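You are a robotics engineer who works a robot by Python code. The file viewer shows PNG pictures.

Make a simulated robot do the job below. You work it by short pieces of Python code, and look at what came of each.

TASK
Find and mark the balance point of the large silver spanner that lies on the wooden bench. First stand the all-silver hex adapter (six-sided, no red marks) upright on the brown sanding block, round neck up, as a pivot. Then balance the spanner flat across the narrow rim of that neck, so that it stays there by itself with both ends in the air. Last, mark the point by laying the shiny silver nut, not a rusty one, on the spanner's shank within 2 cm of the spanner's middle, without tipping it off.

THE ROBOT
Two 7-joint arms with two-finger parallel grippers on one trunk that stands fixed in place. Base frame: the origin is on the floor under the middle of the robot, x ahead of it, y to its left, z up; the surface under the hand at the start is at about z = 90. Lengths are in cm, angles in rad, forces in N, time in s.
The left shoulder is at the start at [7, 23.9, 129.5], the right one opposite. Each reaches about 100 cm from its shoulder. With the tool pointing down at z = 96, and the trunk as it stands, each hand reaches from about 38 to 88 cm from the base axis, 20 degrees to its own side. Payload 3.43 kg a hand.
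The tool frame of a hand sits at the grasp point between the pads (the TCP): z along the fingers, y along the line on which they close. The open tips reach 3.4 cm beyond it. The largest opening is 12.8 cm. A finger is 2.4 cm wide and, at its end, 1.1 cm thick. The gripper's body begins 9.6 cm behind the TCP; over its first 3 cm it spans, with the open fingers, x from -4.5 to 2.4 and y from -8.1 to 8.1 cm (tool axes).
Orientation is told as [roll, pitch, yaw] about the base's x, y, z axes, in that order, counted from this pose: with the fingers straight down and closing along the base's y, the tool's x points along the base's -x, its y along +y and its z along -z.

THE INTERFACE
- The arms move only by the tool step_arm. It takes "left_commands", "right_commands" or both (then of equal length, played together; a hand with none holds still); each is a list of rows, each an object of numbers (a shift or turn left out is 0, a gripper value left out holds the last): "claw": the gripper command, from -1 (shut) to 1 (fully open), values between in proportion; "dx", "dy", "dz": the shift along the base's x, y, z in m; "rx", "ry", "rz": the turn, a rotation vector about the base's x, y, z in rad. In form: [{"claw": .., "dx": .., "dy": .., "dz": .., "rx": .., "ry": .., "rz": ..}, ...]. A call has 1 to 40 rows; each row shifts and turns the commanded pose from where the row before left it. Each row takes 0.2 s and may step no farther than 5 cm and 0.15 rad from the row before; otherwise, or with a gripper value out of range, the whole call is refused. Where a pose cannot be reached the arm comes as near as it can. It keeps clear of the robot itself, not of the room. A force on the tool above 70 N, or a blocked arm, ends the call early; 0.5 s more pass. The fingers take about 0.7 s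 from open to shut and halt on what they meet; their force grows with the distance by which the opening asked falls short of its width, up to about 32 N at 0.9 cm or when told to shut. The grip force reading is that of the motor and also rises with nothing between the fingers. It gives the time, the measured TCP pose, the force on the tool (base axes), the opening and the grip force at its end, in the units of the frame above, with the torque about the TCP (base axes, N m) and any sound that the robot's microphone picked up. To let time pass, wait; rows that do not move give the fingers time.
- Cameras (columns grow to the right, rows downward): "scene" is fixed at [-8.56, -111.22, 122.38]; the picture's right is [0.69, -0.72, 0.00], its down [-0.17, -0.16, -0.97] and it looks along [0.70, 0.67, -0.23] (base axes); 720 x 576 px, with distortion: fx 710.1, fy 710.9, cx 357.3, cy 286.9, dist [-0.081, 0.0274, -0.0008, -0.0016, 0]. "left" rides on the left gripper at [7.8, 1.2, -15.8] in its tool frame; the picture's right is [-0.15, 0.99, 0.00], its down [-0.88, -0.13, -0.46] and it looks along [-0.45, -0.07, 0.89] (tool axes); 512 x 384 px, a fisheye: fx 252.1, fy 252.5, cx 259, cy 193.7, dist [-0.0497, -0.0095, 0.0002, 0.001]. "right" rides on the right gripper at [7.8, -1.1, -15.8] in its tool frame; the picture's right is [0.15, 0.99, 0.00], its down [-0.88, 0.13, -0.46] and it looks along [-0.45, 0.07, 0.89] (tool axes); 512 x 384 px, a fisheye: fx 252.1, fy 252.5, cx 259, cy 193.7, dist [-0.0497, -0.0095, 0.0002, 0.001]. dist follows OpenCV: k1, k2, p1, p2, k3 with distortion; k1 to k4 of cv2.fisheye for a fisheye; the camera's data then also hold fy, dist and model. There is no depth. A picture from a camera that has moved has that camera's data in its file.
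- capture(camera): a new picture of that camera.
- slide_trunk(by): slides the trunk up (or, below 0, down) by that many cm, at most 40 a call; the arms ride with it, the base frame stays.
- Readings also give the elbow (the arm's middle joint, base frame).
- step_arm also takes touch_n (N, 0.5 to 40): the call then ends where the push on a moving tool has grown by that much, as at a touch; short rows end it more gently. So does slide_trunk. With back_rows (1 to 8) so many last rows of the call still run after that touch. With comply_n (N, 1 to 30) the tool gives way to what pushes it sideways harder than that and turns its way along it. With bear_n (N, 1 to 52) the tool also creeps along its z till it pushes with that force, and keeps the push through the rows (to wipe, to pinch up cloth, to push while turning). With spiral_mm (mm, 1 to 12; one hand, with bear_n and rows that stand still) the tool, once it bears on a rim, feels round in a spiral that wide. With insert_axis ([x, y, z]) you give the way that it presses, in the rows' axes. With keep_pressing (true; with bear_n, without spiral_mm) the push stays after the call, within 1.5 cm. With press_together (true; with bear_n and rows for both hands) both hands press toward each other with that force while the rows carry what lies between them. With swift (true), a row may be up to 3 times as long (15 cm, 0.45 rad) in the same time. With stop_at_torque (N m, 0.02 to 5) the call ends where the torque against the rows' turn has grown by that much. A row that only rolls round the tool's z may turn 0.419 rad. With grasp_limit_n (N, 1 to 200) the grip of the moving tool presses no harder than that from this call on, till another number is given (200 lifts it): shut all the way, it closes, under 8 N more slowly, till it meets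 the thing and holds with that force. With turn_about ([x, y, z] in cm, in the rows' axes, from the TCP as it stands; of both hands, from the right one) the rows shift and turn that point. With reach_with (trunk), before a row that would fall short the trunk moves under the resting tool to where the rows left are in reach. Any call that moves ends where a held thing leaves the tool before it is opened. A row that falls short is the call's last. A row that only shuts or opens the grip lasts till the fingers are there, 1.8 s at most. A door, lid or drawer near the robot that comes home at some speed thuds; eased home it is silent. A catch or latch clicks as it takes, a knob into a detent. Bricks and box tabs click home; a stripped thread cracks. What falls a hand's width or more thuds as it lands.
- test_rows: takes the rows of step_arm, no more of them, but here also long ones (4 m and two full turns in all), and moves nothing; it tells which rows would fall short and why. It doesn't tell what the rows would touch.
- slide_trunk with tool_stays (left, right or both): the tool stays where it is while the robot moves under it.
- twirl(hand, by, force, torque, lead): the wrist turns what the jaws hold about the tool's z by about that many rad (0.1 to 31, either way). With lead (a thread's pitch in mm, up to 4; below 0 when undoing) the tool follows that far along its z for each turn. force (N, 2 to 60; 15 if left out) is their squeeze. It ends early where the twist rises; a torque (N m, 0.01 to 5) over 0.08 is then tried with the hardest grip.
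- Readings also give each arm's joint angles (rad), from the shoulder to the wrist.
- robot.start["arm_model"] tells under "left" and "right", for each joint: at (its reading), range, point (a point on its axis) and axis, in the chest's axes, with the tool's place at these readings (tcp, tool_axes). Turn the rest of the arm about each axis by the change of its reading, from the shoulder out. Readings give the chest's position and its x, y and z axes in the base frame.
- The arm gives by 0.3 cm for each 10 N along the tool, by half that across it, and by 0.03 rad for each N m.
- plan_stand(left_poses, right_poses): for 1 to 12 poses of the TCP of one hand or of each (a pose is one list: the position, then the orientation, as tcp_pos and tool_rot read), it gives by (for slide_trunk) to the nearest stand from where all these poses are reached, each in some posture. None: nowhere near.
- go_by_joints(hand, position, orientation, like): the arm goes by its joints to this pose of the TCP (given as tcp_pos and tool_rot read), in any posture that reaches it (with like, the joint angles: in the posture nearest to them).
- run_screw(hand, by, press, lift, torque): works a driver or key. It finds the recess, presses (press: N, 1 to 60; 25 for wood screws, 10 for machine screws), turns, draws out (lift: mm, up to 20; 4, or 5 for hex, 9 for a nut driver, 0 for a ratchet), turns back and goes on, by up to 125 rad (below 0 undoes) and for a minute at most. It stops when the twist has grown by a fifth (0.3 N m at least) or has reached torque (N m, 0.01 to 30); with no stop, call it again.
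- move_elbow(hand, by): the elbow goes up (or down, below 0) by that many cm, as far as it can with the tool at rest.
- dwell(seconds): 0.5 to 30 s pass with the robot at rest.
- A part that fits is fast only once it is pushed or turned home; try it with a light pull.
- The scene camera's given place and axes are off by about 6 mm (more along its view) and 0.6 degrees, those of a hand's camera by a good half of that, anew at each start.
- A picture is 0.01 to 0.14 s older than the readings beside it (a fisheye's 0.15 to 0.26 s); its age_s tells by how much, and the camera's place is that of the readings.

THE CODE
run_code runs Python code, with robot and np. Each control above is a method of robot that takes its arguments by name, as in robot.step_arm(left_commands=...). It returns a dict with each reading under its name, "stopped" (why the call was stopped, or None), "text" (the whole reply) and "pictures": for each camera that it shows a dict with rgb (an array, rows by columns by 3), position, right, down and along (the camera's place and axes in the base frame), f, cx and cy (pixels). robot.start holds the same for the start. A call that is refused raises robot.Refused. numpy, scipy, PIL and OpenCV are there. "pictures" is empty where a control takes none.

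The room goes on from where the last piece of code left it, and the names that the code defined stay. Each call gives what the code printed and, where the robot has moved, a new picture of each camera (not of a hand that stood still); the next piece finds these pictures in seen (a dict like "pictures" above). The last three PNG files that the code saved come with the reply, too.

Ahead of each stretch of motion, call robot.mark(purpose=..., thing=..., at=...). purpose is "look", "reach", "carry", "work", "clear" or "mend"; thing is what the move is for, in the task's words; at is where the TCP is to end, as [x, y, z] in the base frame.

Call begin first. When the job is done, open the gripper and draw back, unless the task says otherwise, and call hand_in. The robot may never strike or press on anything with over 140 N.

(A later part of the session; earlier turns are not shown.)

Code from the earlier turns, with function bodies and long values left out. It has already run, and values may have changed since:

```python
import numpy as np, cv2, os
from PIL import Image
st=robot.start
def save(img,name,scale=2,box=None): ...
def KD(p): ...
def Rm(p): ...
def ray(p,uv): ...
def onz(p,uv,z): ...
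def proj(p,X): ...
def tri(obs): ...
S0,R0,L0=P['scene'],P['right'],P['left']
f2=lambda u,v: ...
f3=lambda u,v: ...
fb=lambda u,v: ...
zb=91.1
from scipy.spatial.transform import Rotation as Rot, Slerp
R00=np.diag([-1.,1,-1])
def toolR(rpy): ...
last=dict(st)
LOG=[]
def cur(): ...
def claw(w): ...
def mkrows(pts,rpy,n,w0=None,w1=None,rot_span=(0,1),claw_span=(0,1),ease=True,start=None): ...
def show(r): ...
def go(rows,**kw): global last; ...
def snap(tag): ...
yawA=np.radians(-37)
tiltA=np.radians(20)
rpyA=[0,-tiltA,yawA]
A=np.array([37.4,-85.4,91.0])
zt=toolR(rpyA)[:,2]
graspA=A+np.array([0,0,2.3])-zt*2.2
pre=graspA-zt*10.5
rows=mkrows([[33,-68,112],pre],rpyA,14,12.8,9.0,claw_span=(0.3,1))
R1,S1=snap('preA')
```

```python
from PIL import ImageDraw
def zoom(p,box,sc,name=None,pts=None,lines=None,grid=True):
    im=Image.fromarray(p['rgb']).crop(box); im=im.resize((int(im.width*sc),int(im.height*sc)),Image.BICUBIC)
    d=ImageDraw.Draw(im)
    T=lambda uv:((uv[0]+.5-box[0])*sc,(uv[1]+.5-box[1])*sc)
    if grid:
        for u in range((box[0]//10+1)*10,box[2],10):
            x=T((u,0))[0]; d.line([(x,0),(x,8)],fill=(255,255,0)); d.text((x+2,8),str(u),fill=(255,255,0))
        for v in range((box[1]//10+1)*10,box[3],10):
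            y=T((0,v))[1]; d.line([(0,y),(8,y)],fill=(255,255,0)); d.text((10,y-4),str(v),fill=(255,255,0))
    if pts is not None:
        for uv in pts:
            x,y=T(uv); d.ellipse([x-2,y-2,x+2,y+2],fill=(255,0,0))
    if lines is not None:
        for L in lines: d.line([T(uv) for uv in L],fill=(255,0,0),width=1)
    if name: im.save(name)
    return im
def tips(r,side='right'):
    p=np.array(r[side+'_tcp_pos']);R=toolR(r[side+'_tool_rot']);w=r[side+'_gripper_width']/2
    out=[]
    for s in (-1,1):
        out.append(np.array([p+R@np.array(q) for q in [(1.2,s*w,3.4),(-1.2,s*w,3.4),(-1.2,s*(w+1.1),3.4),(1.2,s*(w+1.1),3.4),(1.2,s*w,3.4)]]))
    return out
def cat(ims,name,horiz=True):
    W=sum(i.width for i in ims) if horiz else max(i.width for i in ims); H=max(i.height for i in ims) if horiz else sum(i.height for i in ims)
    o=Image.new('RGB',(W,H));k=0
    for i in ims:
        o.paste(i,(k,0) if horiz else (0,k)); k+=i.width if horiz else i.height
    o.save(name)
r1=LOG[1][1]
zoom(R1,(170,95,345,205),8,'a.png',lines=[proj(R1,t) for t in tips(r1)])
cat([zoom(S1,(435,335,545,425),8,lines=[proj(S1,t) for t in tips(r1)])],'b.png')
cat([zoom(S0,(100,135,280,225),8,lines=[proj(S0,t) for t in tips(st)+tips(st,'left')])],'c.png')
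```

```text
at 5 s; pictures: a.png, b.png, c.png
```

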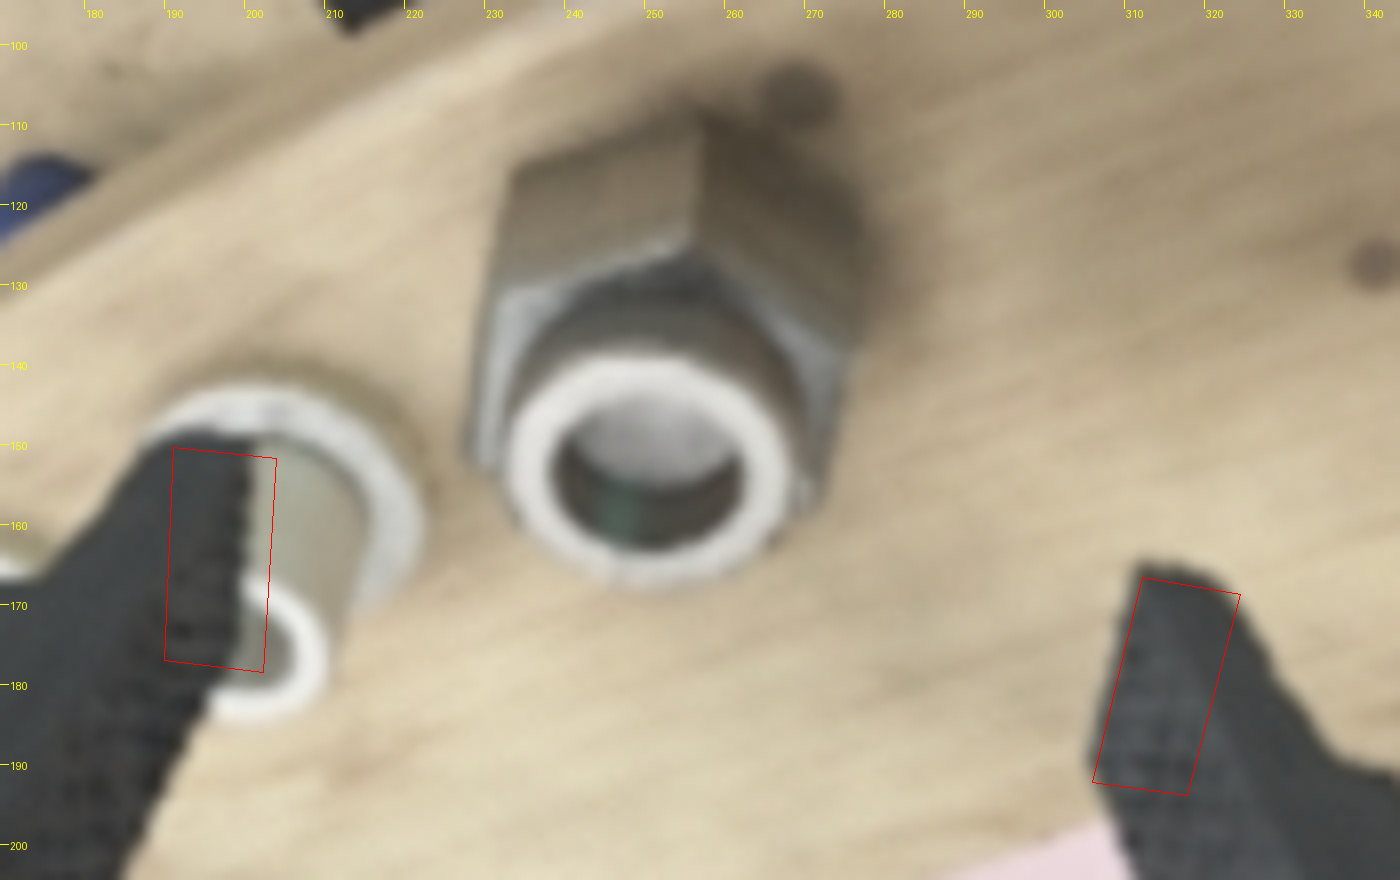

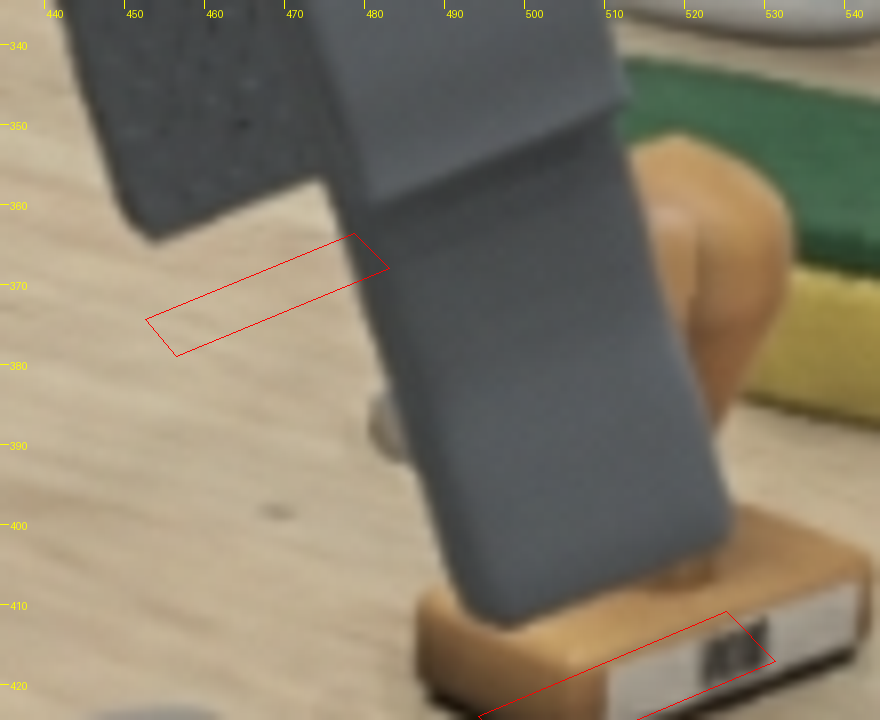

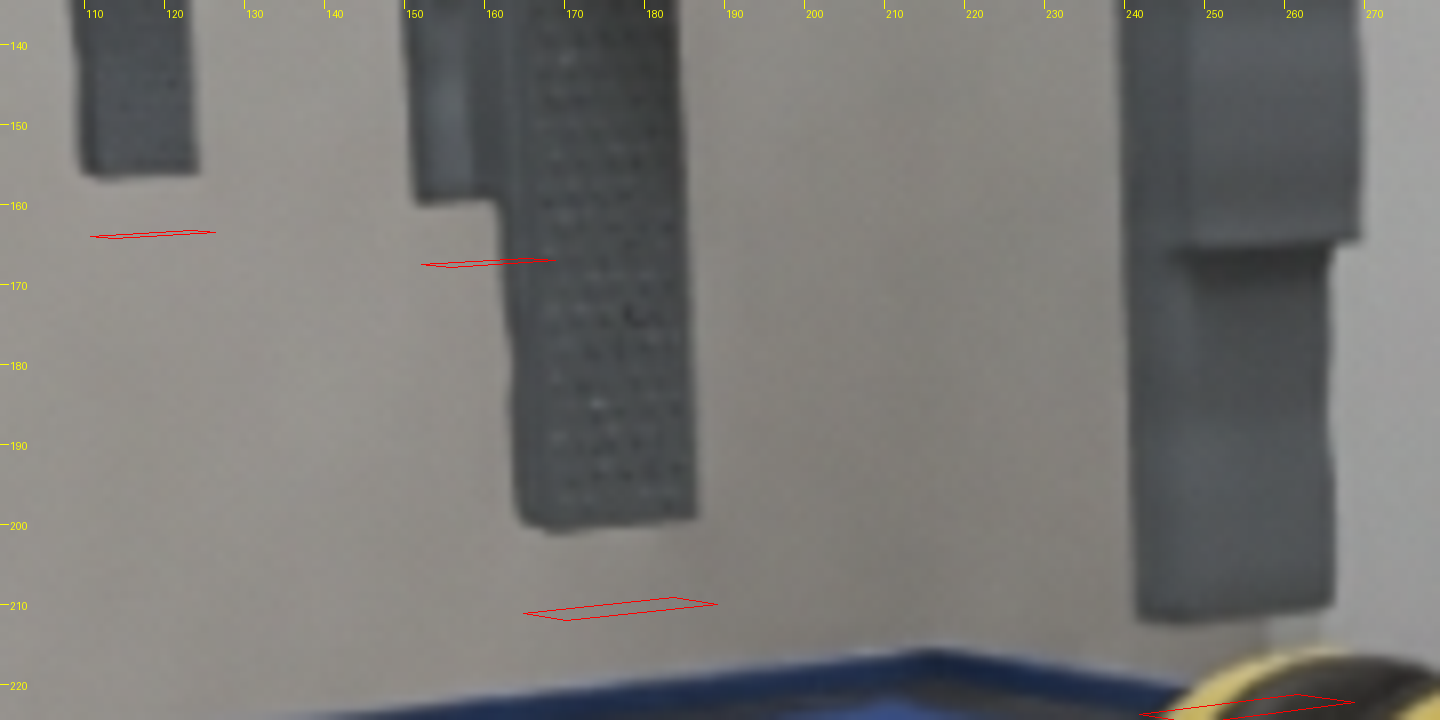

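```python
from scipy.optimize import least_squares
def blob(p,uv,r=5,ry=None):
    g=cv2.cvtColor(p['rgb'],cv2.COLOR_RGB2GRAY).astype(float); ry=ry or r
    u,v=uv
    for it in range(3):
        u0,v0=int(round(u)),int(round(v))
        w=g[v0-ry:v0+ry+1,u0-r:u0+r+1]
        bg=np.median(np.r_[w[0],w[-1],w[:,0],w[:,-1]])
        d=bg-w; d=np.clip(d-0.35*d.max(),0,None)
        yy,xx=np.mgrid[v0-ry:v0+ry+1,u0-r:u0+r+1]
        u,v=(d*xx).sum()/d.sum(),(d*yy).sum()/d.sum()
    return (u,v)
views={'S':S0,'R0':R0,'R1':R1}
rd={'R0':st,'R1':r1}
feat={
 'k1':{'S':blob(S0,f2(833,768),9,5),'R0':blob(R0,f3(571,657)),'R1':blob(R1,f3(1316,490))},
 'k2':{'S':blob(S0,f2(630,844),8,4),'R0':blob(R0,f3(589,425)),'R1':blob(R1,f3(1307,226))},
 'k3':{'S':blob(S0,f2(514,849),7,4),'R0':blob(R0,f3(662,353)),'R1':blob(R1,f3(1350,120))},
 'k4':{'S':blob(S0,f2(905,916),8,5),'R0':blob(R0,f3(366,456)),'R1':blob(R1,f3(1026,384),6)},
 'k5':{'S':fb(862,612),'R0':f3(280,356),'R1':(269.3,106.6)},
 'k6':{'S':blob(S0,f2(669,876),6,4),'R0':blob(R0,f3(522,396),4),'R1':blob(R1,f3(1227,218),4)},
 'k7':{'S':fb(526,408),'R1':blob(R1,f3(1073,268),4)},
 'k8':{'S':blob(S0,f2(837,699),7,3),'R1':blob(R1,f3(1400,567),4)},
 'ringtop':{'S':fb(117,430),'R0':f3(490,257),'R1':f3(1115,50)},
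 'adtop':{'S':fb(1066,387),'R0':((541+.5)/8-.5,90+(355+.5)/8-.5),'R1':(250.5,153.5)},
 'nut':{'S':fb(917,101),'R0':f3(467,691),'R1':f3(1210,583)},
 'bl_a':{'S':(370+320/6-.5,270+226/6-.5),'R1':f3(1450,622)},
}
onbench=['k1','k2','k3','k4','k5','k6','k7','k8']
def toolpt(r,q,side='right'):
    return np.array(r[side+'_tcp_pos'])+toolR(r[side+'_tool_rot'])@np.array(q,float)
def W(r,side='right'): return r[side+'_gripper_width']/2
known=[('S',toolpt(st,(1.2,W(st),3.4)),(167.7,201.2),.7),('S',toolpt(st,(-1.2,W(st),3.4)),(186.8,199.3),.7),('S',toolpt(st,(1.2,-W(st),3.4)),(241.6,211.9),.7),
 ('S',toolpt(st,(1.2,W(st),3.4),'left'),(112,156.8),1),('S',toolpt(st,(-1.2,W(st),3.4),'left'),(124.3,156.2),1),('S',toolpt(st,(1.2,-W(st),3.4),'left'),(151.3,160.1),1),
 ('S',toolpt(r1,(1.2,W(r1),3.4)),(453.8,365.0),.7),
 ('R1',toolpt(r1,(1.2,-W(r1),3.4)),(201.0,148.8),.7),('R1',toolpt(r1,(-1.2,-W(r1),3.4)),(199.3,175),1.2),('R1',toolpt(r1,(1.2,W(r1),3.4)),(311.3,164.8),.7),('R1',toolpt(r1,(-1.2,W(r1),3.4)),(305.6,190),1.2)]
def corr(p,x):
    R=Rm(p); q=dict(p); q['position']=np.array(p['position'])+R@x[:3]
    R2=R@Rot.from_rotvec(x[3:6]).as_matrix(); q['right'],q['down'],q['along']=R2.T
    return q
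def BA():
    global xs,xh,PT,zb,vx
    names=list(feat); hv=[v for v in views if v!='S']
    X0=[tri([(views[v],uv) for v,uv in feat[n].items()])[0] for n in names]
    def unpack(x):
        vx={v:x[13+6*i:19+6*i] for i,v in enumerate(hv)}
        C={v:(corr(views[v],x[:6]) if v=='S' else corr(corr(views[v],x[6:12]),vx[v])) for v in views}
        return C,vx,x[13+6*len(hv):].reshape(-1,3)
    def res(x):
        C,vx,X=unpack(x); o=[x[:3]/np.array([.4,.4,.6]),x[3:6]/.008,x[6:9]/.25,x[9:12]/.005]
        for v in hv: o+= [vx[v][:3]/.05,vx[v][3:]/.002]
        for n,p in zip(names,X):
            for v,uv in feat[n].items(): o.append((proj(C[v],p)[0]-uv)/(0.4 if n in onbench else 0.9))
            if n in onbench: o.append([(p[2]-x[12])/.02])
        for v,p,uv,s in known: o.append((proj(C[v],p)[0]-uv)/s)
        return np.concatenate(o)
    sol=least_squares(res,np.r_[np.zeros(12),90.3,np.zeros(6*len(hv)),np.ravel(X0)],loss='soft_l1',x_scale='jac')
    x=sol.x; xs,xh,zb=x[:6],x[6:12],x[12]; C,vx,X=unpack(x); PT=dict(zip(names,X))
    cov=np.linalg.inv(sol.jac.T@sol.jac); sd=np.sqrt(np.diag(cov))
    print('scene',xs[:3],np.degrees(xs[3:]),'hand',xh[:3],np.degrees(xh[3:]),'zb',round(zb,2),'+-',round(sd[12],2))
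    for n in names: print(n,PT[n],{v:np.round(proj(C[v],PT[n])[0]-uv,1).tolist() for v,uv in feat[n].items()})
    print([np.round(proj(C[v],p)[0]-uv,1).tolist() for v,p,uv,s in known])
    return C
C=BA()
zoom(R1,(455,190,512,240),14,'a.png')
zoom(R1,(335,0,420,205),6,'b.png')
```

```text
scene [0.17 1.07 0.21] [-0.04  0.05 -0.13] hand [0.06 0.16 0.07] [-0.08  0.41 -0.15] zb 89.97 +- 0.11
k1 [ 54.96 -60.51  89.97] {'S': [0.1, 0.0], 'R0': [0.1, 0.1], 'R1': [-0.1, -0.1]}
k2 [ 38.79 -59.87  89.98] {'S': [0.2, 0.1], 'R0': [0.3, 0.1], 'R1': [0.0, -0.2]}
k3 [ 34.06 -56.    89.98] {'S': [0.3, 0.2], 'R0': [0.3, 0.1], 'R1': [0.1, -0.3]}
k4 [ 42.17 -75.33  89.97] {'S': [-0.0, -0.0], 'R0': [-0.1, -0.1], 'R1': [0.1, 0.1]}
k5 [ 35.61 -82.56  89.97] {'S': [0.0, -0.1], 'R0': [-0.1, -0.2], 'R1': [0.0, 0.0]}
k6 [ 37.46 -64.18  89.97] {'S': [0.2, 0.0], 'R0': [0.1, -0.0], 'R1': [0.1, -0.2]}
k7 [ 37.74 -71.49  89.96] {'S': [-0.3, -1.0], 'R1': [-1.0, 0.2]}
k8 [ 65.44 -52.36  89.97] {'S': [-0.0, 0.0], 'R1': [0.0, 0.0]}
ringtop [ 29.12 -66.86  90.8 ] {'S': [0.1, 0.4], 'R0': [-1.5, -0.3], 'R1': [1.5, -0.1]}
adtop [ 37.48 -85.78  95.44] {'S': [-0.4, 0.3], 'R0': [-0.4, 0.3], 'R1': [-0.0, 0.4]}
nut [ 58.89 -68.27  90.71] {'S': [-0.4, 0.5], 'R0': [-0.3, 0.1], 'R1': [0.1, 0.8]}
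bl_a [ 72.08 -47.56  93.77] {'S': [-0.5, 0.5], 'R1': [-0.2, 6.9]}
[[0.1, -0.3], [-0.0, -0.1], [-2.2, -0.4], [0.1, -0.0], [0.5, -0.0], [-0.9, -0.5], [0.2, 1.0], [1.1, 0.2], [0.9, 0.9], [-0.8, -0.4], [-1.4, 0.1]]
at 5 s; pictures: a.png, b.png
```

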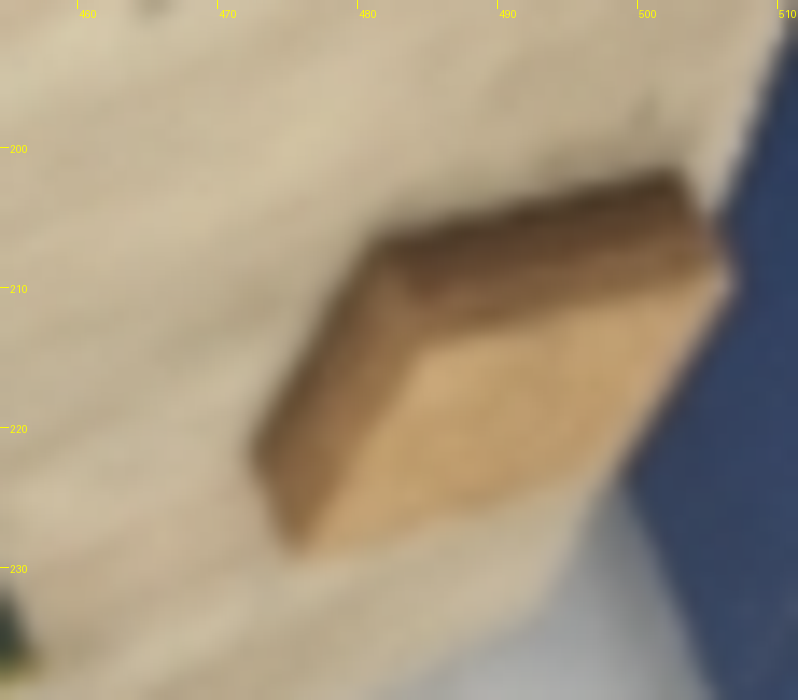

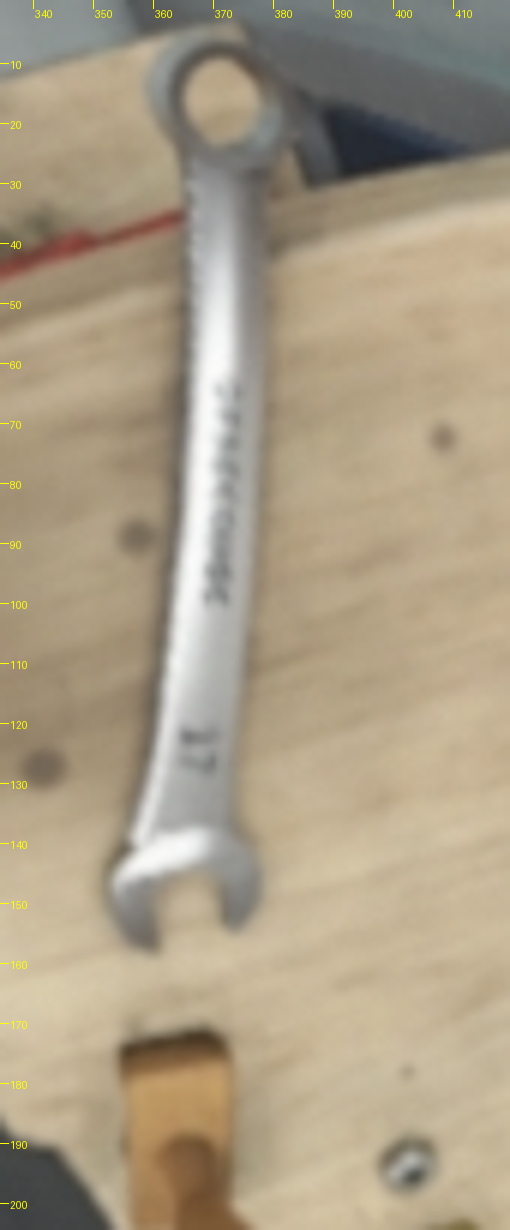

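```python
del feat['bl_a']; del feat['ringtop']
known=[k for i,k in enumerate(known) if i!=2]
feat.update({'bl_tn':{'S':(423,307.2),'R1':(484,214)},'bl_bn':{'S':(423.5,323.2),'R1':(481,206.3)},
 'bl_tl':{'S':(387,292),'R1':(506.8,209)},'bl_tr':{'S':(454.7,303),'R1':(475.5,229.3)},
 'bl_bl':{'S':(386.8,308.3),'R1':(503,201.3)},'bl_br':{'S':(454,318.7),'R1':(472.2,221.5)}})
onbench+=['bl_bn','bl_bl','bl_br']
C=BA()
def circ(c,r,z,n=40):
    a=np.linspace(0,2*np.pi,n+1); return np.c_[c[0]+r*np.cos(a),c[1]+r*np.sin(a),np.full(n+1,z)]
def hexa(c,r,z,a0):
    a=a0+np.arange(7)*np.pi/3; return np.c_[c[0]+r*np.cos(a),c[1]+r*np.sin(a),np.full(7,z)]
bot=[onz(C['S'],fb(*uv),zb) for uv in [(898,638),(1025,708),(1175,692)]]; print(bot)
print([onz(C['R1'],uv,zb) for uv in [(233,115.5),(257.5,108.5),(278,121)]])
cA=PT['adtop'][:2]
def admodel(c,z0,a0=np.radians(143)): return [hexa(c,3.15,z0,a0),hexa(c,3.15,z0+3.5,a0),circ(c,2.0,z0+5.45),circ(c,1.4,z0+5.45)]
cat([zoom(C['R1'],(215,95,295,180),8,lines=[proj(C['R1'],t) for t in admodel(cA,zb)]),zoom(C['S'],(475,440,575,545),7,lines=[proj(C['S'],t) for t in admodel(cA,zb)])],'a.png')
```

```text
scene [0.28 1.11 0.31] [-0.03 -0.02 -0.09] hand [0.04 0.14 0.09] [-0.11  0.46 -0.15] zb 89.97 +- 0.11
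k1 [ 54.96 -60.5   89.97] {'S': [0.1, -0.0], 'R0': [0.2, 0.0], 'R1': [-0.1, -0.2]}
k2 [ 38.8  -59.87  89.97] {'S': [0.2, 0.1], 'R0': [0.2, 0.0], 'R1': [0.0, -0.2]}
k3 [ 34.07 -56.01  89.97] {'S': [0.3, 0.3], 'R0': [0.2, 0.1], 'R1': [0.1, -0.2]}
k4 [ 42.18 -75.32  89.96] {'S': [-0.0, -0.0], 'R0': [-0.2, -0.1], 'R1': [0.1, 0.1]}
k5 [ 35.63 -82.55  89.96] {'S': [0.0, -0.1], 'R0': [-0.1, -0.2], 'R1': [0.1, 0.0]}
k6 [ 37.47 -64.18  89.97] {'S': [0.1, 0.0], 'R0': [0.0, -0.0], 'R1': [0.1, -0.1]}
k7 [ 37.75 -71.49  89.96] {'S': [-0.3, -1.0], 'R1': [-0.9, 0.2]}
k8 [ 65.43 -52.33  89.97] {'S': [0.0, -0.1], 'R1': [-0.0, -0.1]}
adtop [ 37.49 -85.78  95.43] {'S': [-0.3, 0.3], 'R0': [-0.4, 0.3], 'R1': [-0.0, 0.3]}
nut [ 58.88 -68.24  90.7 ] {'S': [-0.3, 0.4], 'R0': [-0.2, 0.1], 'R1': [0.1, 0.7]}
bl_tn [ 73.68 -46.34  93.26] {'S': [-0.2, 0.2], 'R1': [-0.1, 0.4]}
bl_bn [ 75.78 -44.86  89.97] {'S': [-0.1, 0.3], 'R1': [0.1, 0.5]}
bl_tl [ 77.9  -35.32  93.03] {'S': [-0.0, 0.0], 'R1': [-0.0, 0.0]}
bl_tr [ 81.4  -46.66  92.53] {'S': [-0.1, 0.1], 'R1': [-0.0, 0.3]}
bl_bl [ 78.68 -34.65  89.97] {'S': [0.1, -0.1], 'R1': [0.0, -0.3]}
bl_br [ 81.34 -46.68  89.97] {'S': [-0.1, -0.0], 'R1': [-0.1, 0.1]}
[[-0.3, -0.4], [-0.3, -0.3], [0.1, 0.0], [0.5, 0.0], [-0.9, -0.5], [0.1, 0.8], [1.0, 0.2], [0.8, 1.0], [-0.7, -0.4], [-1.4, 0.1]]
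[array([ 35.3 , -83.66,  89.97]), array([ 34.89, -86.88,  89.97]), array([ 37.36, -88.76,  89.97])]
[array([ 34.66, -87.14,  89.97]), array([ 35.21, -83.96,  89.97]), array([ 37.94, -82.52,  89.97])]
at 5 s; pictures: a.png
```

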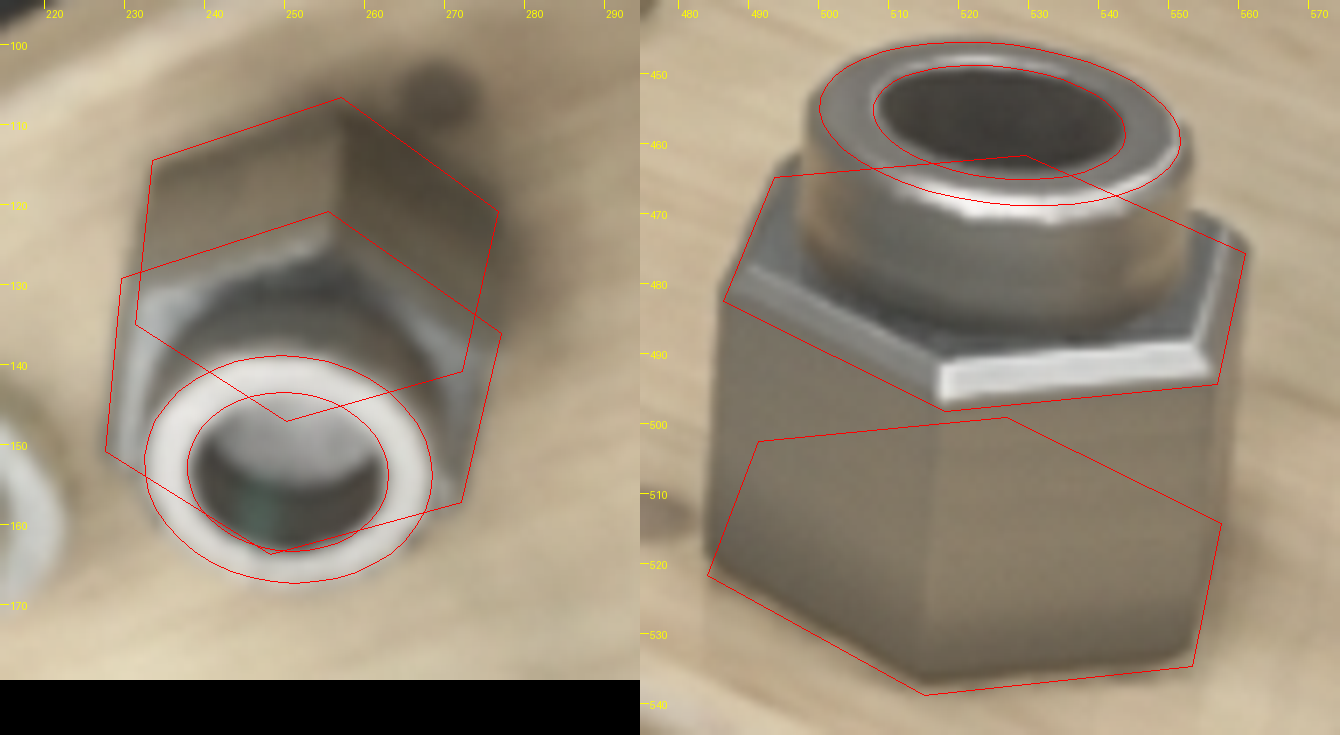

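```python
Sc=C['S']
print('back edge',[onz(Sc,f2(*uv),zb) for uv in [(880,579),(970,598),(1120,630),(1430,690)]])
print('left edge',[onz(Sc,f2(*uv),zb) for uv in [(575,660),(770,610)]])
print('bottle base',[onz(Sc,f2(*uv),zb) for uv in [(975,660),(1040,678),(1090,678),(1106,665)]])
print('cab', tri([(Sc,f2(466,580)),(L0,f3(352,460))]))
print('bottle head',tri([(Sc,f2(987,315)),(C['R1'],f3(1442,972))]))
for z in (92.4,92.6): print([onz(Sc,uv,z) for uv in [(387,292),(423,307.2),(454.7,303),(417,288.5)]])
for x in (78,78.5,79,79.5,80,80.5):
    print(x,[(t,robot.plan_stand(right_poses=[[x,-40.7,101.4,0,-np.radians(t),-0.23]])['by']) for t in (0,2,4,6,8)])
```

```text
back edge [array([ 95.82, -32.73,  89.97]), array([ 95.67, -42.93,  89.97]), array([ 95.36, -57.92,  89.97]), array([ 96.37, -82.34,  89.97])]
left edge [array([ 58.73, -32.15,  89.97]), array([ 80.12, -32.88,  89.97])]
bottle base [array([ 79.88, -54.03,  89.97]), array([ 79.36, -60.06,  89.97]), array([ 81.9 , -62.74,  89.97]), array([ 85.66, -61.98,  89.97])]
cab (array([ 51.95, -27.66,  96.5 ]), [0.23, 0.23])
bottle head (array([ 81.07, -52.94, 116.02]), [0.25, 0.25])
[array([ 79.84, -33.61,  92.4 ]), array([ 76.29, -44.3 ,  92.4 ]), array([ 81.88, -46.33,  92.4 ]), array([ 85.39, -35.66,  92.4 ])]
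[array([ 79.22, -34.15,  92.6 ]), array([ 75.71, -44.76,  92.6 ]), array([ 81.25, -46.79,  92.6 ]), array([ 84.74, -36.19,  92.6 ])]
78 [(0, None), (2, 0.0), (4, 0.0), (6, 0.0), (8, 0.0)]
78.5 [(0, None), (2, 0.0), (4, 0.0), (6, 0.0), (8, 0.0)]
79 [(0, None), (2, None), (4, 0.0), (6, 0.0), (8, 0.0)]
79.5 [(0, None), (2, None), (4, 0.0), (6, 0.0), (8, 0.0)]
80 [(0, None), (2, None), (4, None), (6, 0.0), (8, 0.0)]
80.5 [(0, None), (2, None), (4, None), (6, 0.0), (8, 0.0)]
at 5 s; pictures: scene
```

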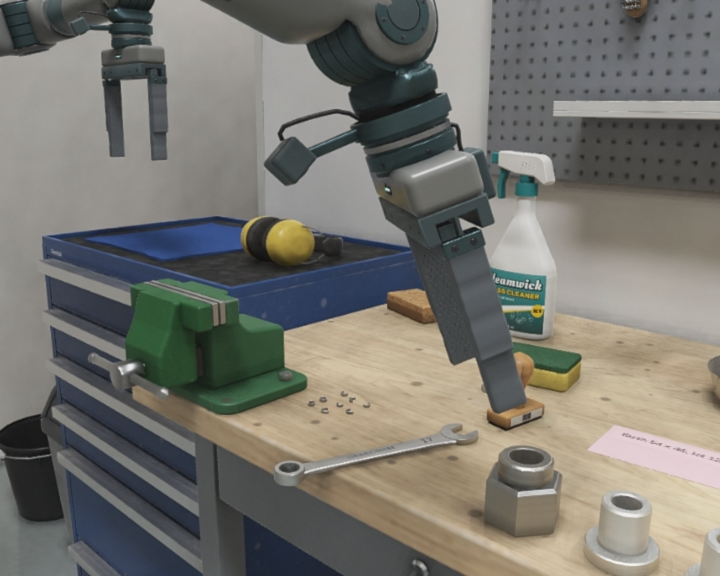

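```python
A=np.array([37.5,-85.78,89.97])
graspA=A+np.array([0,0,2.25])-zt*2.2
robot.mark(purpose='reach',thing='all-silver hex adapter',at=[float(v) for v in graspA])
rows=mkrows([graspA],rpyA,8,9.0,7.2)
rows+=[dict(claw=claw(7.2)),dict(claw=-1.0)]
r=go(rows)
print(graspA)
R2,S2=snap('gripA')
```

```text
stopped None t 7.6
  right_tcp_pos [36.89, -85.29, 94.34]
  right_tool_rot [-0.003, -0.351, -0.651]
  right_wrist_force [-1.4, 2.6, 0.0]
  right_torque [0.01, 0.01, 0.01]
  right_gripper_width 5.53
  right_grasp_force 31.7
  right_elbow [3.97, -66.5, 133.83]
  right_joint angles [0.721, 1.766, -1.319, 1.449, 1.667, -0.681, 0.384]
  chest position [0.39, -0.32, 129.44]
  | right joints allow a turn about the tool's z of: [2.618, -3.316]
[ 36.9  -85.33  94.29]
at 8 s; pictures: scene, right
```

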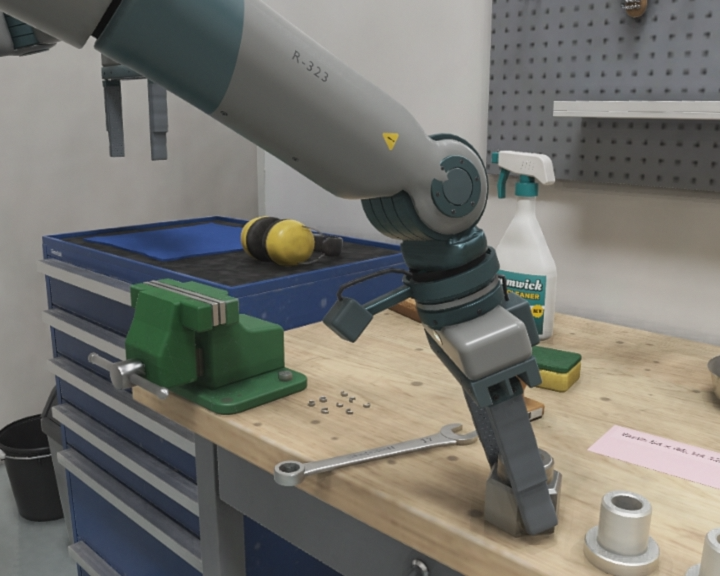

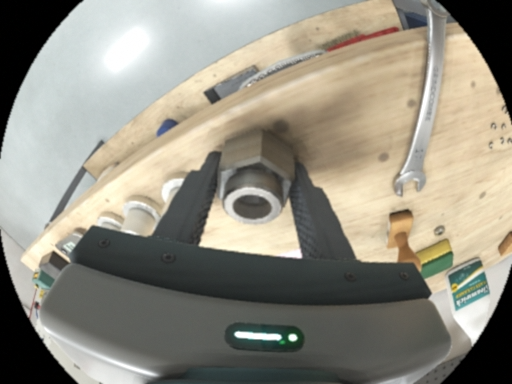

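```python
pA,rA=cur()
offA=toolR(rA).T@(A-pA); print(offA)
rpyB=[rA[0],rA[1],np.radians(-49)]
B=np.array([80.4,-40.3,92.5])
placeA=B-toolR(rpyB)@offA; print(placeA)
rows=mkrows([[37.2,-85,100],[43,-77,106],[58,-55,106.5],[71,-42.5,104.5],placeA+[-0.7,0,4.5]],rpyB,26,rot_span=(0.15,0.9))
t=robot.test_rows(right_commands=rows)['text']; print(t)
if 'every row' in t:
    robot.mark(purpose='carry',thing='all-silver hex adapter onto the brown sanding block',at=[float(v) for v in placeA])
    r=go(rows)
    R3,S3=snap('preB')
    save(R3['rgb'],'r.png',3); zoom(S3,(340,200,520,360),6,'s.png')
```

```text
[ 0.77 -0.01  4.37]
[ 79.9  -39.7   96.87]
every row is in reach
stopped None t 13.5
  right_tcp_pos [79.15, -39.82, 101.34]
  right_tool_rot [-0.004, -0.347, -0.851]
  right_wrist_force [0.8, 0.6, -7.8]
  right_torque [0.09, 0.08, -0.01]
  right_gripper_width 5.52
  right_grasp_force 31.4
  right_elbow [42.35, -45.22, 117.95]
  right_joint angles [1.206, 0.593, -0.981, 1.194, 0.798, -1.693, 1.255]
  chest position [0.6, -0.31, 129.55]
  | right joints allow a turn about the tool's z of: [2.793, -4.363]
at 13 s; pictures: scene, right, r.png, s.png
```

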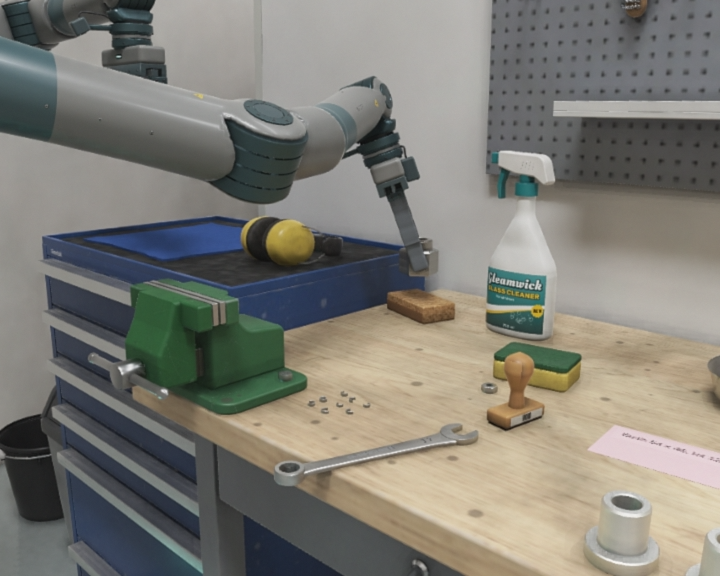

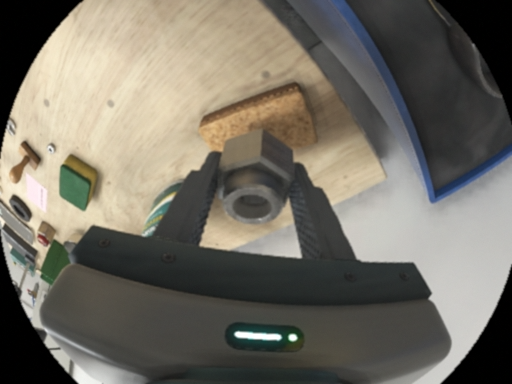

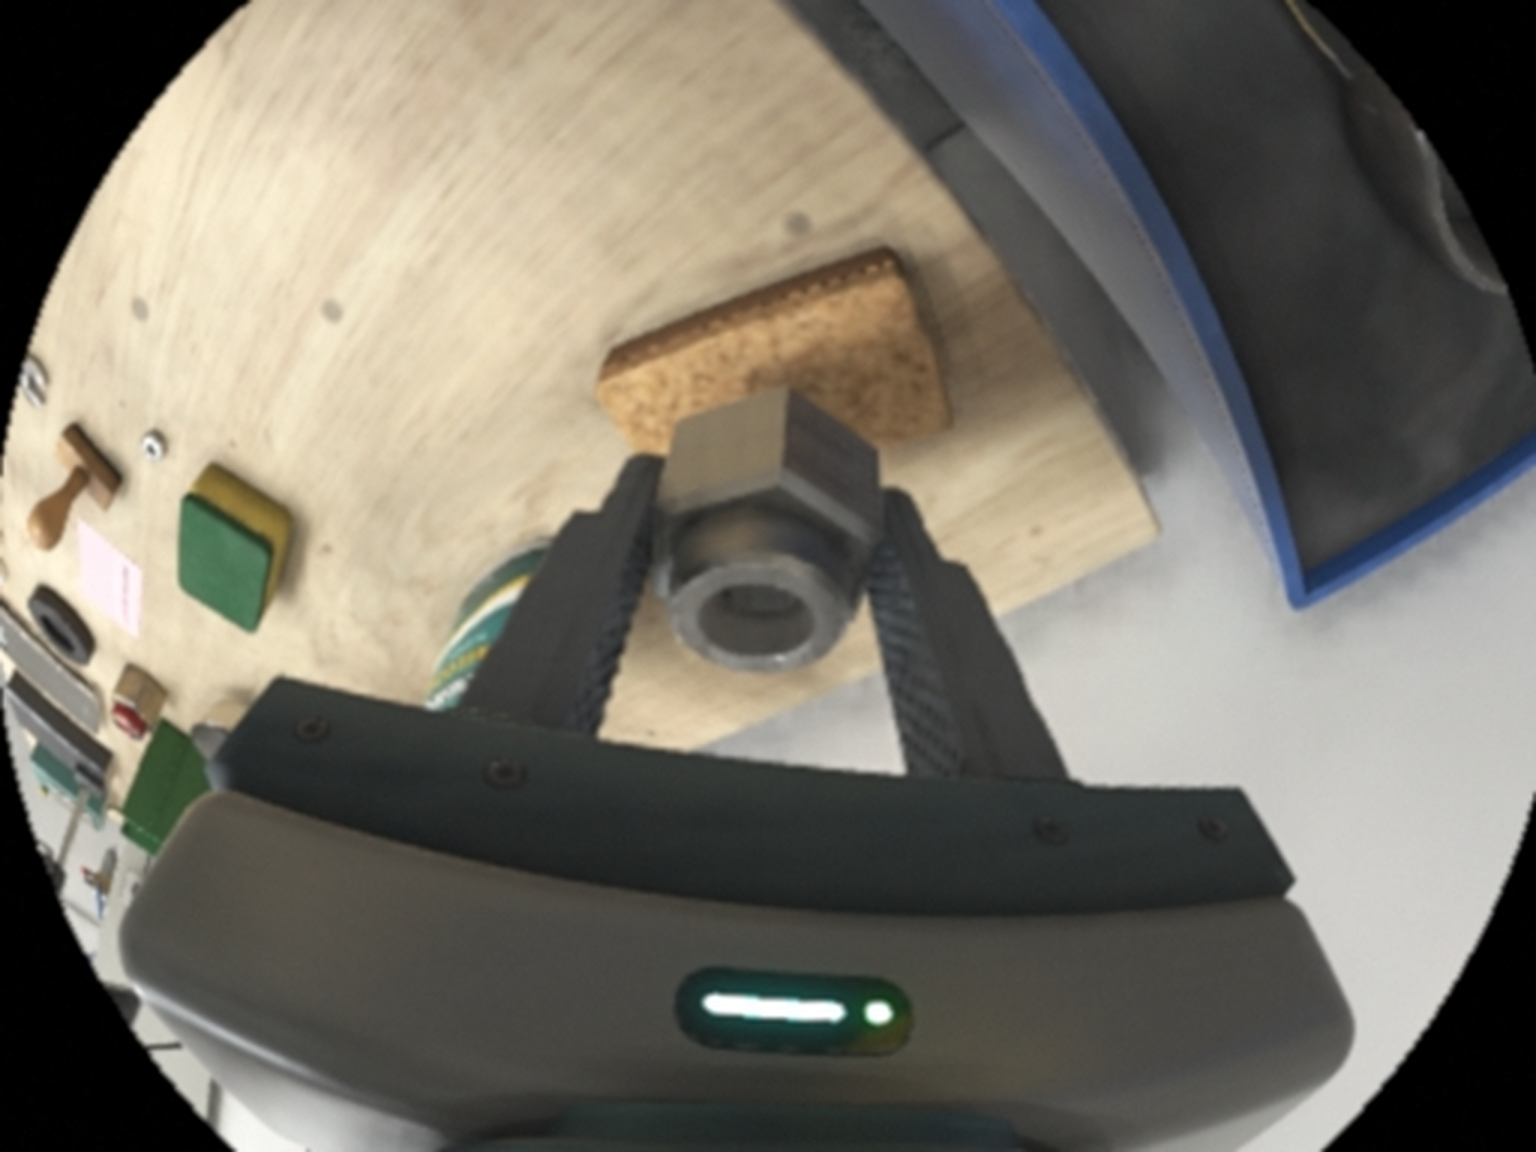

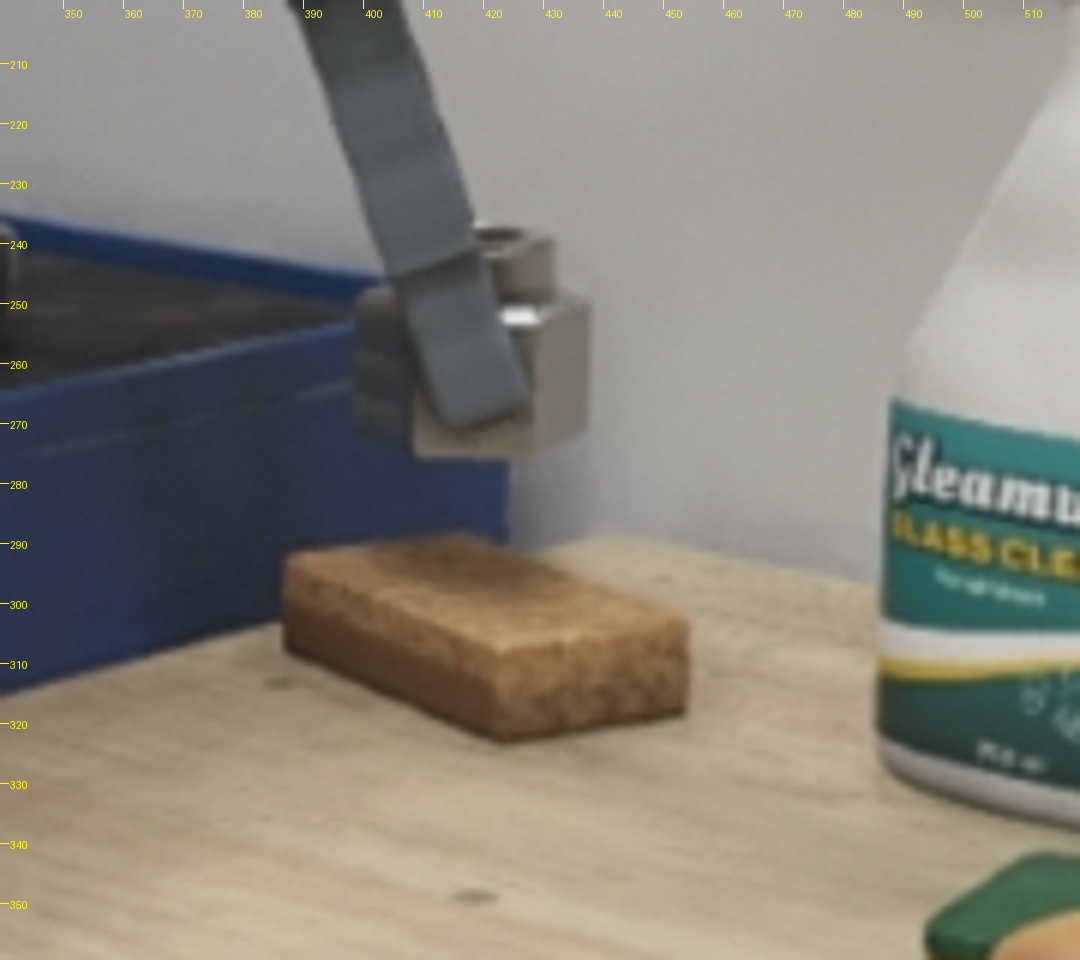

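```python
views['R3']=R3; r3=LOG[-1][1]
feat['k1']['R3']=blob(R3,f3(140,308),5)
feat['k8']['R3']=blob(R3,f3(332,311),6)
feat['k9']={'S':(385.8,313.2),'R3':blob(R3,f3(797,223),6),'R1':(500.7,197.2)}; onbench.append('k9')
feat['nut']['R3']=f3(151,445)
for k in ['bl_tn','bl_tl','bl_tr','bl_bn','bl_bl','bl_br']:
    feat.pop(k)
C=BA()
print('vise top',tri([(C['S'],f2(445,603)),(C['R0'],f3(745,400))]),tri([(C['S'],f2(300,564)),(C['R0'],f3(1070,452))]))
def block(c,L,Wd,a,z):
    e=np.array([np.cos(a),np.sin(a)]);n=np.array([-e[1],e[0]])
    return np.array([np.r_[c+s*L/2*e+t*Wd/2*n,z] for s,t in [(1,1),(1,-1),(-1,-1),(-1,1),(1,1)]])
print([onz(C['R3'],f3(*uv),92.5) for uv in [(595,385),(908,268),(952,428)]],[onz(C['R3'],f3(*uv),90) for uv in [(608,350),(893,245)]])
def blk(c,L=11.5,Wd=6.3,a=np.radians(71),zt_=92.5): return [block(np.array(c),L,Wd,a,zt_),block(np.array(c),L,Wd,a,zb)]
def dense(t,n=8): return np.concatenate([np.linspace(t[i],t[i+1],n) for i in range(len(t)-1)])
Ah=toolpt(r3,offA); print('adapter base',Ah)
m=blk([80.3,-40.4])+admodel(Ah,Ah[2],np.radians(143-11.5))
cat([zoom(C['R3'],(190,70,330,230),5,lines=[proj(C['R3'],dense(t)) for t in m]),zoom(corr(S3,xs),(375,225,465,330),7.5,lines=[proj(C['S'],dense(t)) for t in m])],'a.png')
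```

```text
scene [0.17 1.06 0.17] [-0.07  0.07 -0.1 ] hand [0.07 0.12 0.04] [-0.13  0.4  -0.21] zb 89.94 +- 0.08
k1 [ 55.01 -60.51  89.94] {'S': [0.0, -0.1], 'R0': [0.1, 0.0], 'R1': [-0.1, -0.1], 'R3': [-0.0, 0.0]}
k2 [ 38.81 -59.87  89.94] {'S': [0.2, 0.1], 'R0': [0.2, 0.1], 'R1': [0.0, -0.2]}
k3 [ 34.08 -56.    89.94] {'S': [0.3, 0.3], 'R0': [0.2, 0.1], 'R1': [0.1, -0.3]}
k4 [ 42.2  -75.34  89.93] {'S': [-0.0, -0.0], 'R0': [-0.2, -0.1], 'R1': [0.1, 0.1]}
k5 [ 35.63 -82.58  89.94] {'S': [0.1, -0.1], 'R0': [-0.1, -0.2], 'R1': [0.1, 0.0]}
k6 [ 37.47 -64.18  89.94] {'S': [0.1, 0.0], 'R0': [0.1, -0.0], 'R1': [0.1, -0.1]}
k7 [ 37.76 -71.49  89.93] {'S': [-0.3, -1.0], 'R1': [-1.0, 0.2]}
k8 [ 65.48 -52.35  89.93] {'S': [-0.1, -0.1], 'R1': [-0.0, -0.0], 'R3': [-0.0, 0.1]}
adtop [ 37.49 -85.8   95.42] {'S': [-0.3, 0.3], 'R0': [-0.4, 0.3], 'R1': [-0.0, 0.4]}
nut [ 58.98 -68.24  90.61] {'S': [-0.5, 0.7], 'R0': [-0.1, 0.1], 'R1': [0.2, 0.6], 'R3': [-0.1, 0.5]}
k9 [ 76.16 -36.81  89.94] {'S': [0.2, 0.2], 'R3': [0.0, -0.3], 'R1': [-0.1, 0.4]}
[[-0.1, -0.3], [-0.2, -0.2], [-0.2, -0.1], [0.2, -0.1], [-1.2, -0.6], [-0.0, 0.8], [1.2, 0.3], [1.0, 0.9], [-0.7, -0.3], [-1.4, 0.1]]
vise top (array([ 33.4 , -51.25, 102.51]), [0.28, 0.28]) (array([ 33.07, -37.27, 102.47]), [0.21, 0.21])
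[array([ 75.38, -45.07,  92.5 ]), array([ 78.52, -34.47,  92.5 ]), array([ 84.34, -36.68,  92.5 ])] [array([ 75.31, -45.2 ,  90.  ]), array([ 78.53, -34.79,  90.  ])]
adapter base [ 79.64 -40.41  96.97]
at 13 s; pictures: a.png
```

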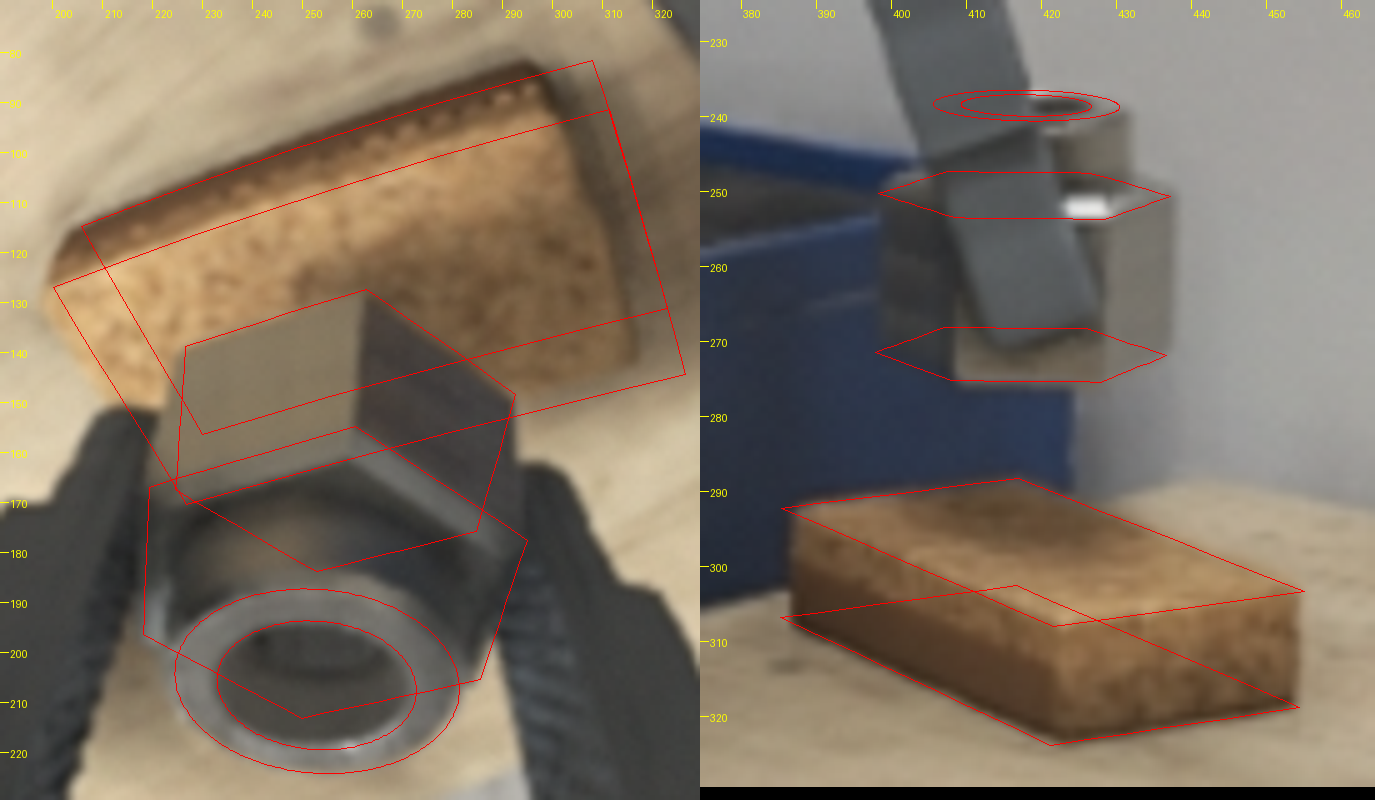

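```python
B=np.array([79.85,-40.85,92.55])
placeA=B-toolR(rpyB)@offA
robot.mark(purpose='carry',thing='all-silver hex adapter onto the brown sanding block',at=[float(v) for v in placeA])
rows=mkrows([placeA+[0,0,0.5]],rpyB,7)+[dict(dz=-0.001)]*10
r=go(rows,touch_n=6)
print(placeA)
```

```text
stopped stopped in row 12 (right hand): the force on the tool changed by as much as was asked; the commanded pose now lies on the row's line, as far along as the tool got t 16.7
  right_tcp_pos [79.36, -40.1, 97.38]
  right_tool_rot [-0.002, -0.355, -0.86]
  right_wrist_force [0.0, -0.7, -5.0]
  right_torque [0.1, 0.06, 0.02]
  right_gripper_width 5.52
  right_grasp_force 31.3
  right_elbow [42.21, -45.26, 116.45]
  right_joint angles [1.162, 0.583, -1.0, 1.155, 0.775, -1.62, 1.265]
  chest position [0.56, -0.3, 129.54]
  | right joints allow a turn about the tool's z of: [2.793, -4.363] | stopped in row 12 (right hand): the force on the tool changed by as much as was asked; the commanded pose now lies on the row's line, as far along as the tool got
[ 79.35 -40.25  96.92]
at 17 s; pictures: scene, right
```

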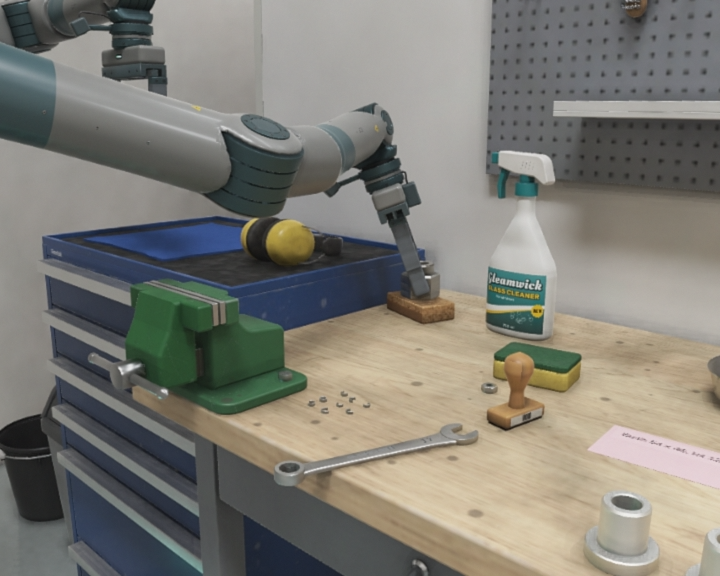

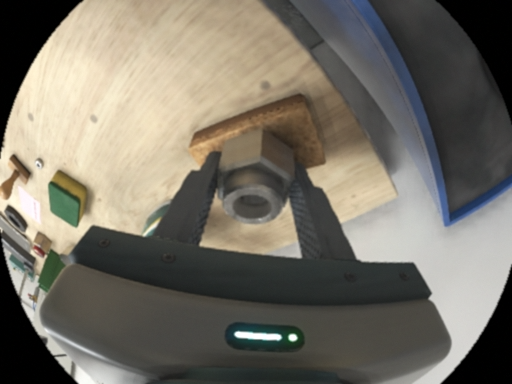

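```python
r=go([dict(dz=-0.001),dict(dz=-0.0008),dict(),dict()])
R4,S4=snap('setA'); r4=LOG[-1][1]
Ah=toolpt(r4,offA); print(Ah)
m=admodel(Ah,Ah[2],np.radians(143-12))
cat([zoom(corr(R4,xh),(180,80,340,230),5,lines=[proj(corr(R4,xh),dense(t)) for t in m]),zoom(S4,(375,235,465,330),7.5)],'a.png')
```

```text
stopped None t 17.6
  right_tcp_pos [79.37, -40.08, 97.38]
  right_tool_rot [-0.002, -0.355, -0.86]
  right_wrist_force [-1.0, -1.2, -4.0]
  right_torque [0.08, 0.08, 0.0]
  right_gripper_width 5.52
  right_grasp_force 32.4
  right_elbow [41.98, -45.25, 116.19]
  right_joint angles [1.162, 0.583, -1.0, 1.155, 0.775, -1.62, 1.265]
  chest position [0.71, -0.14, 129.47]
  | right joints allow a turn about the tool's z of: [2.793, -4.363]
[ 79.88 -40.7   93.01]
at 18 s; pictures: scene, a.png
```

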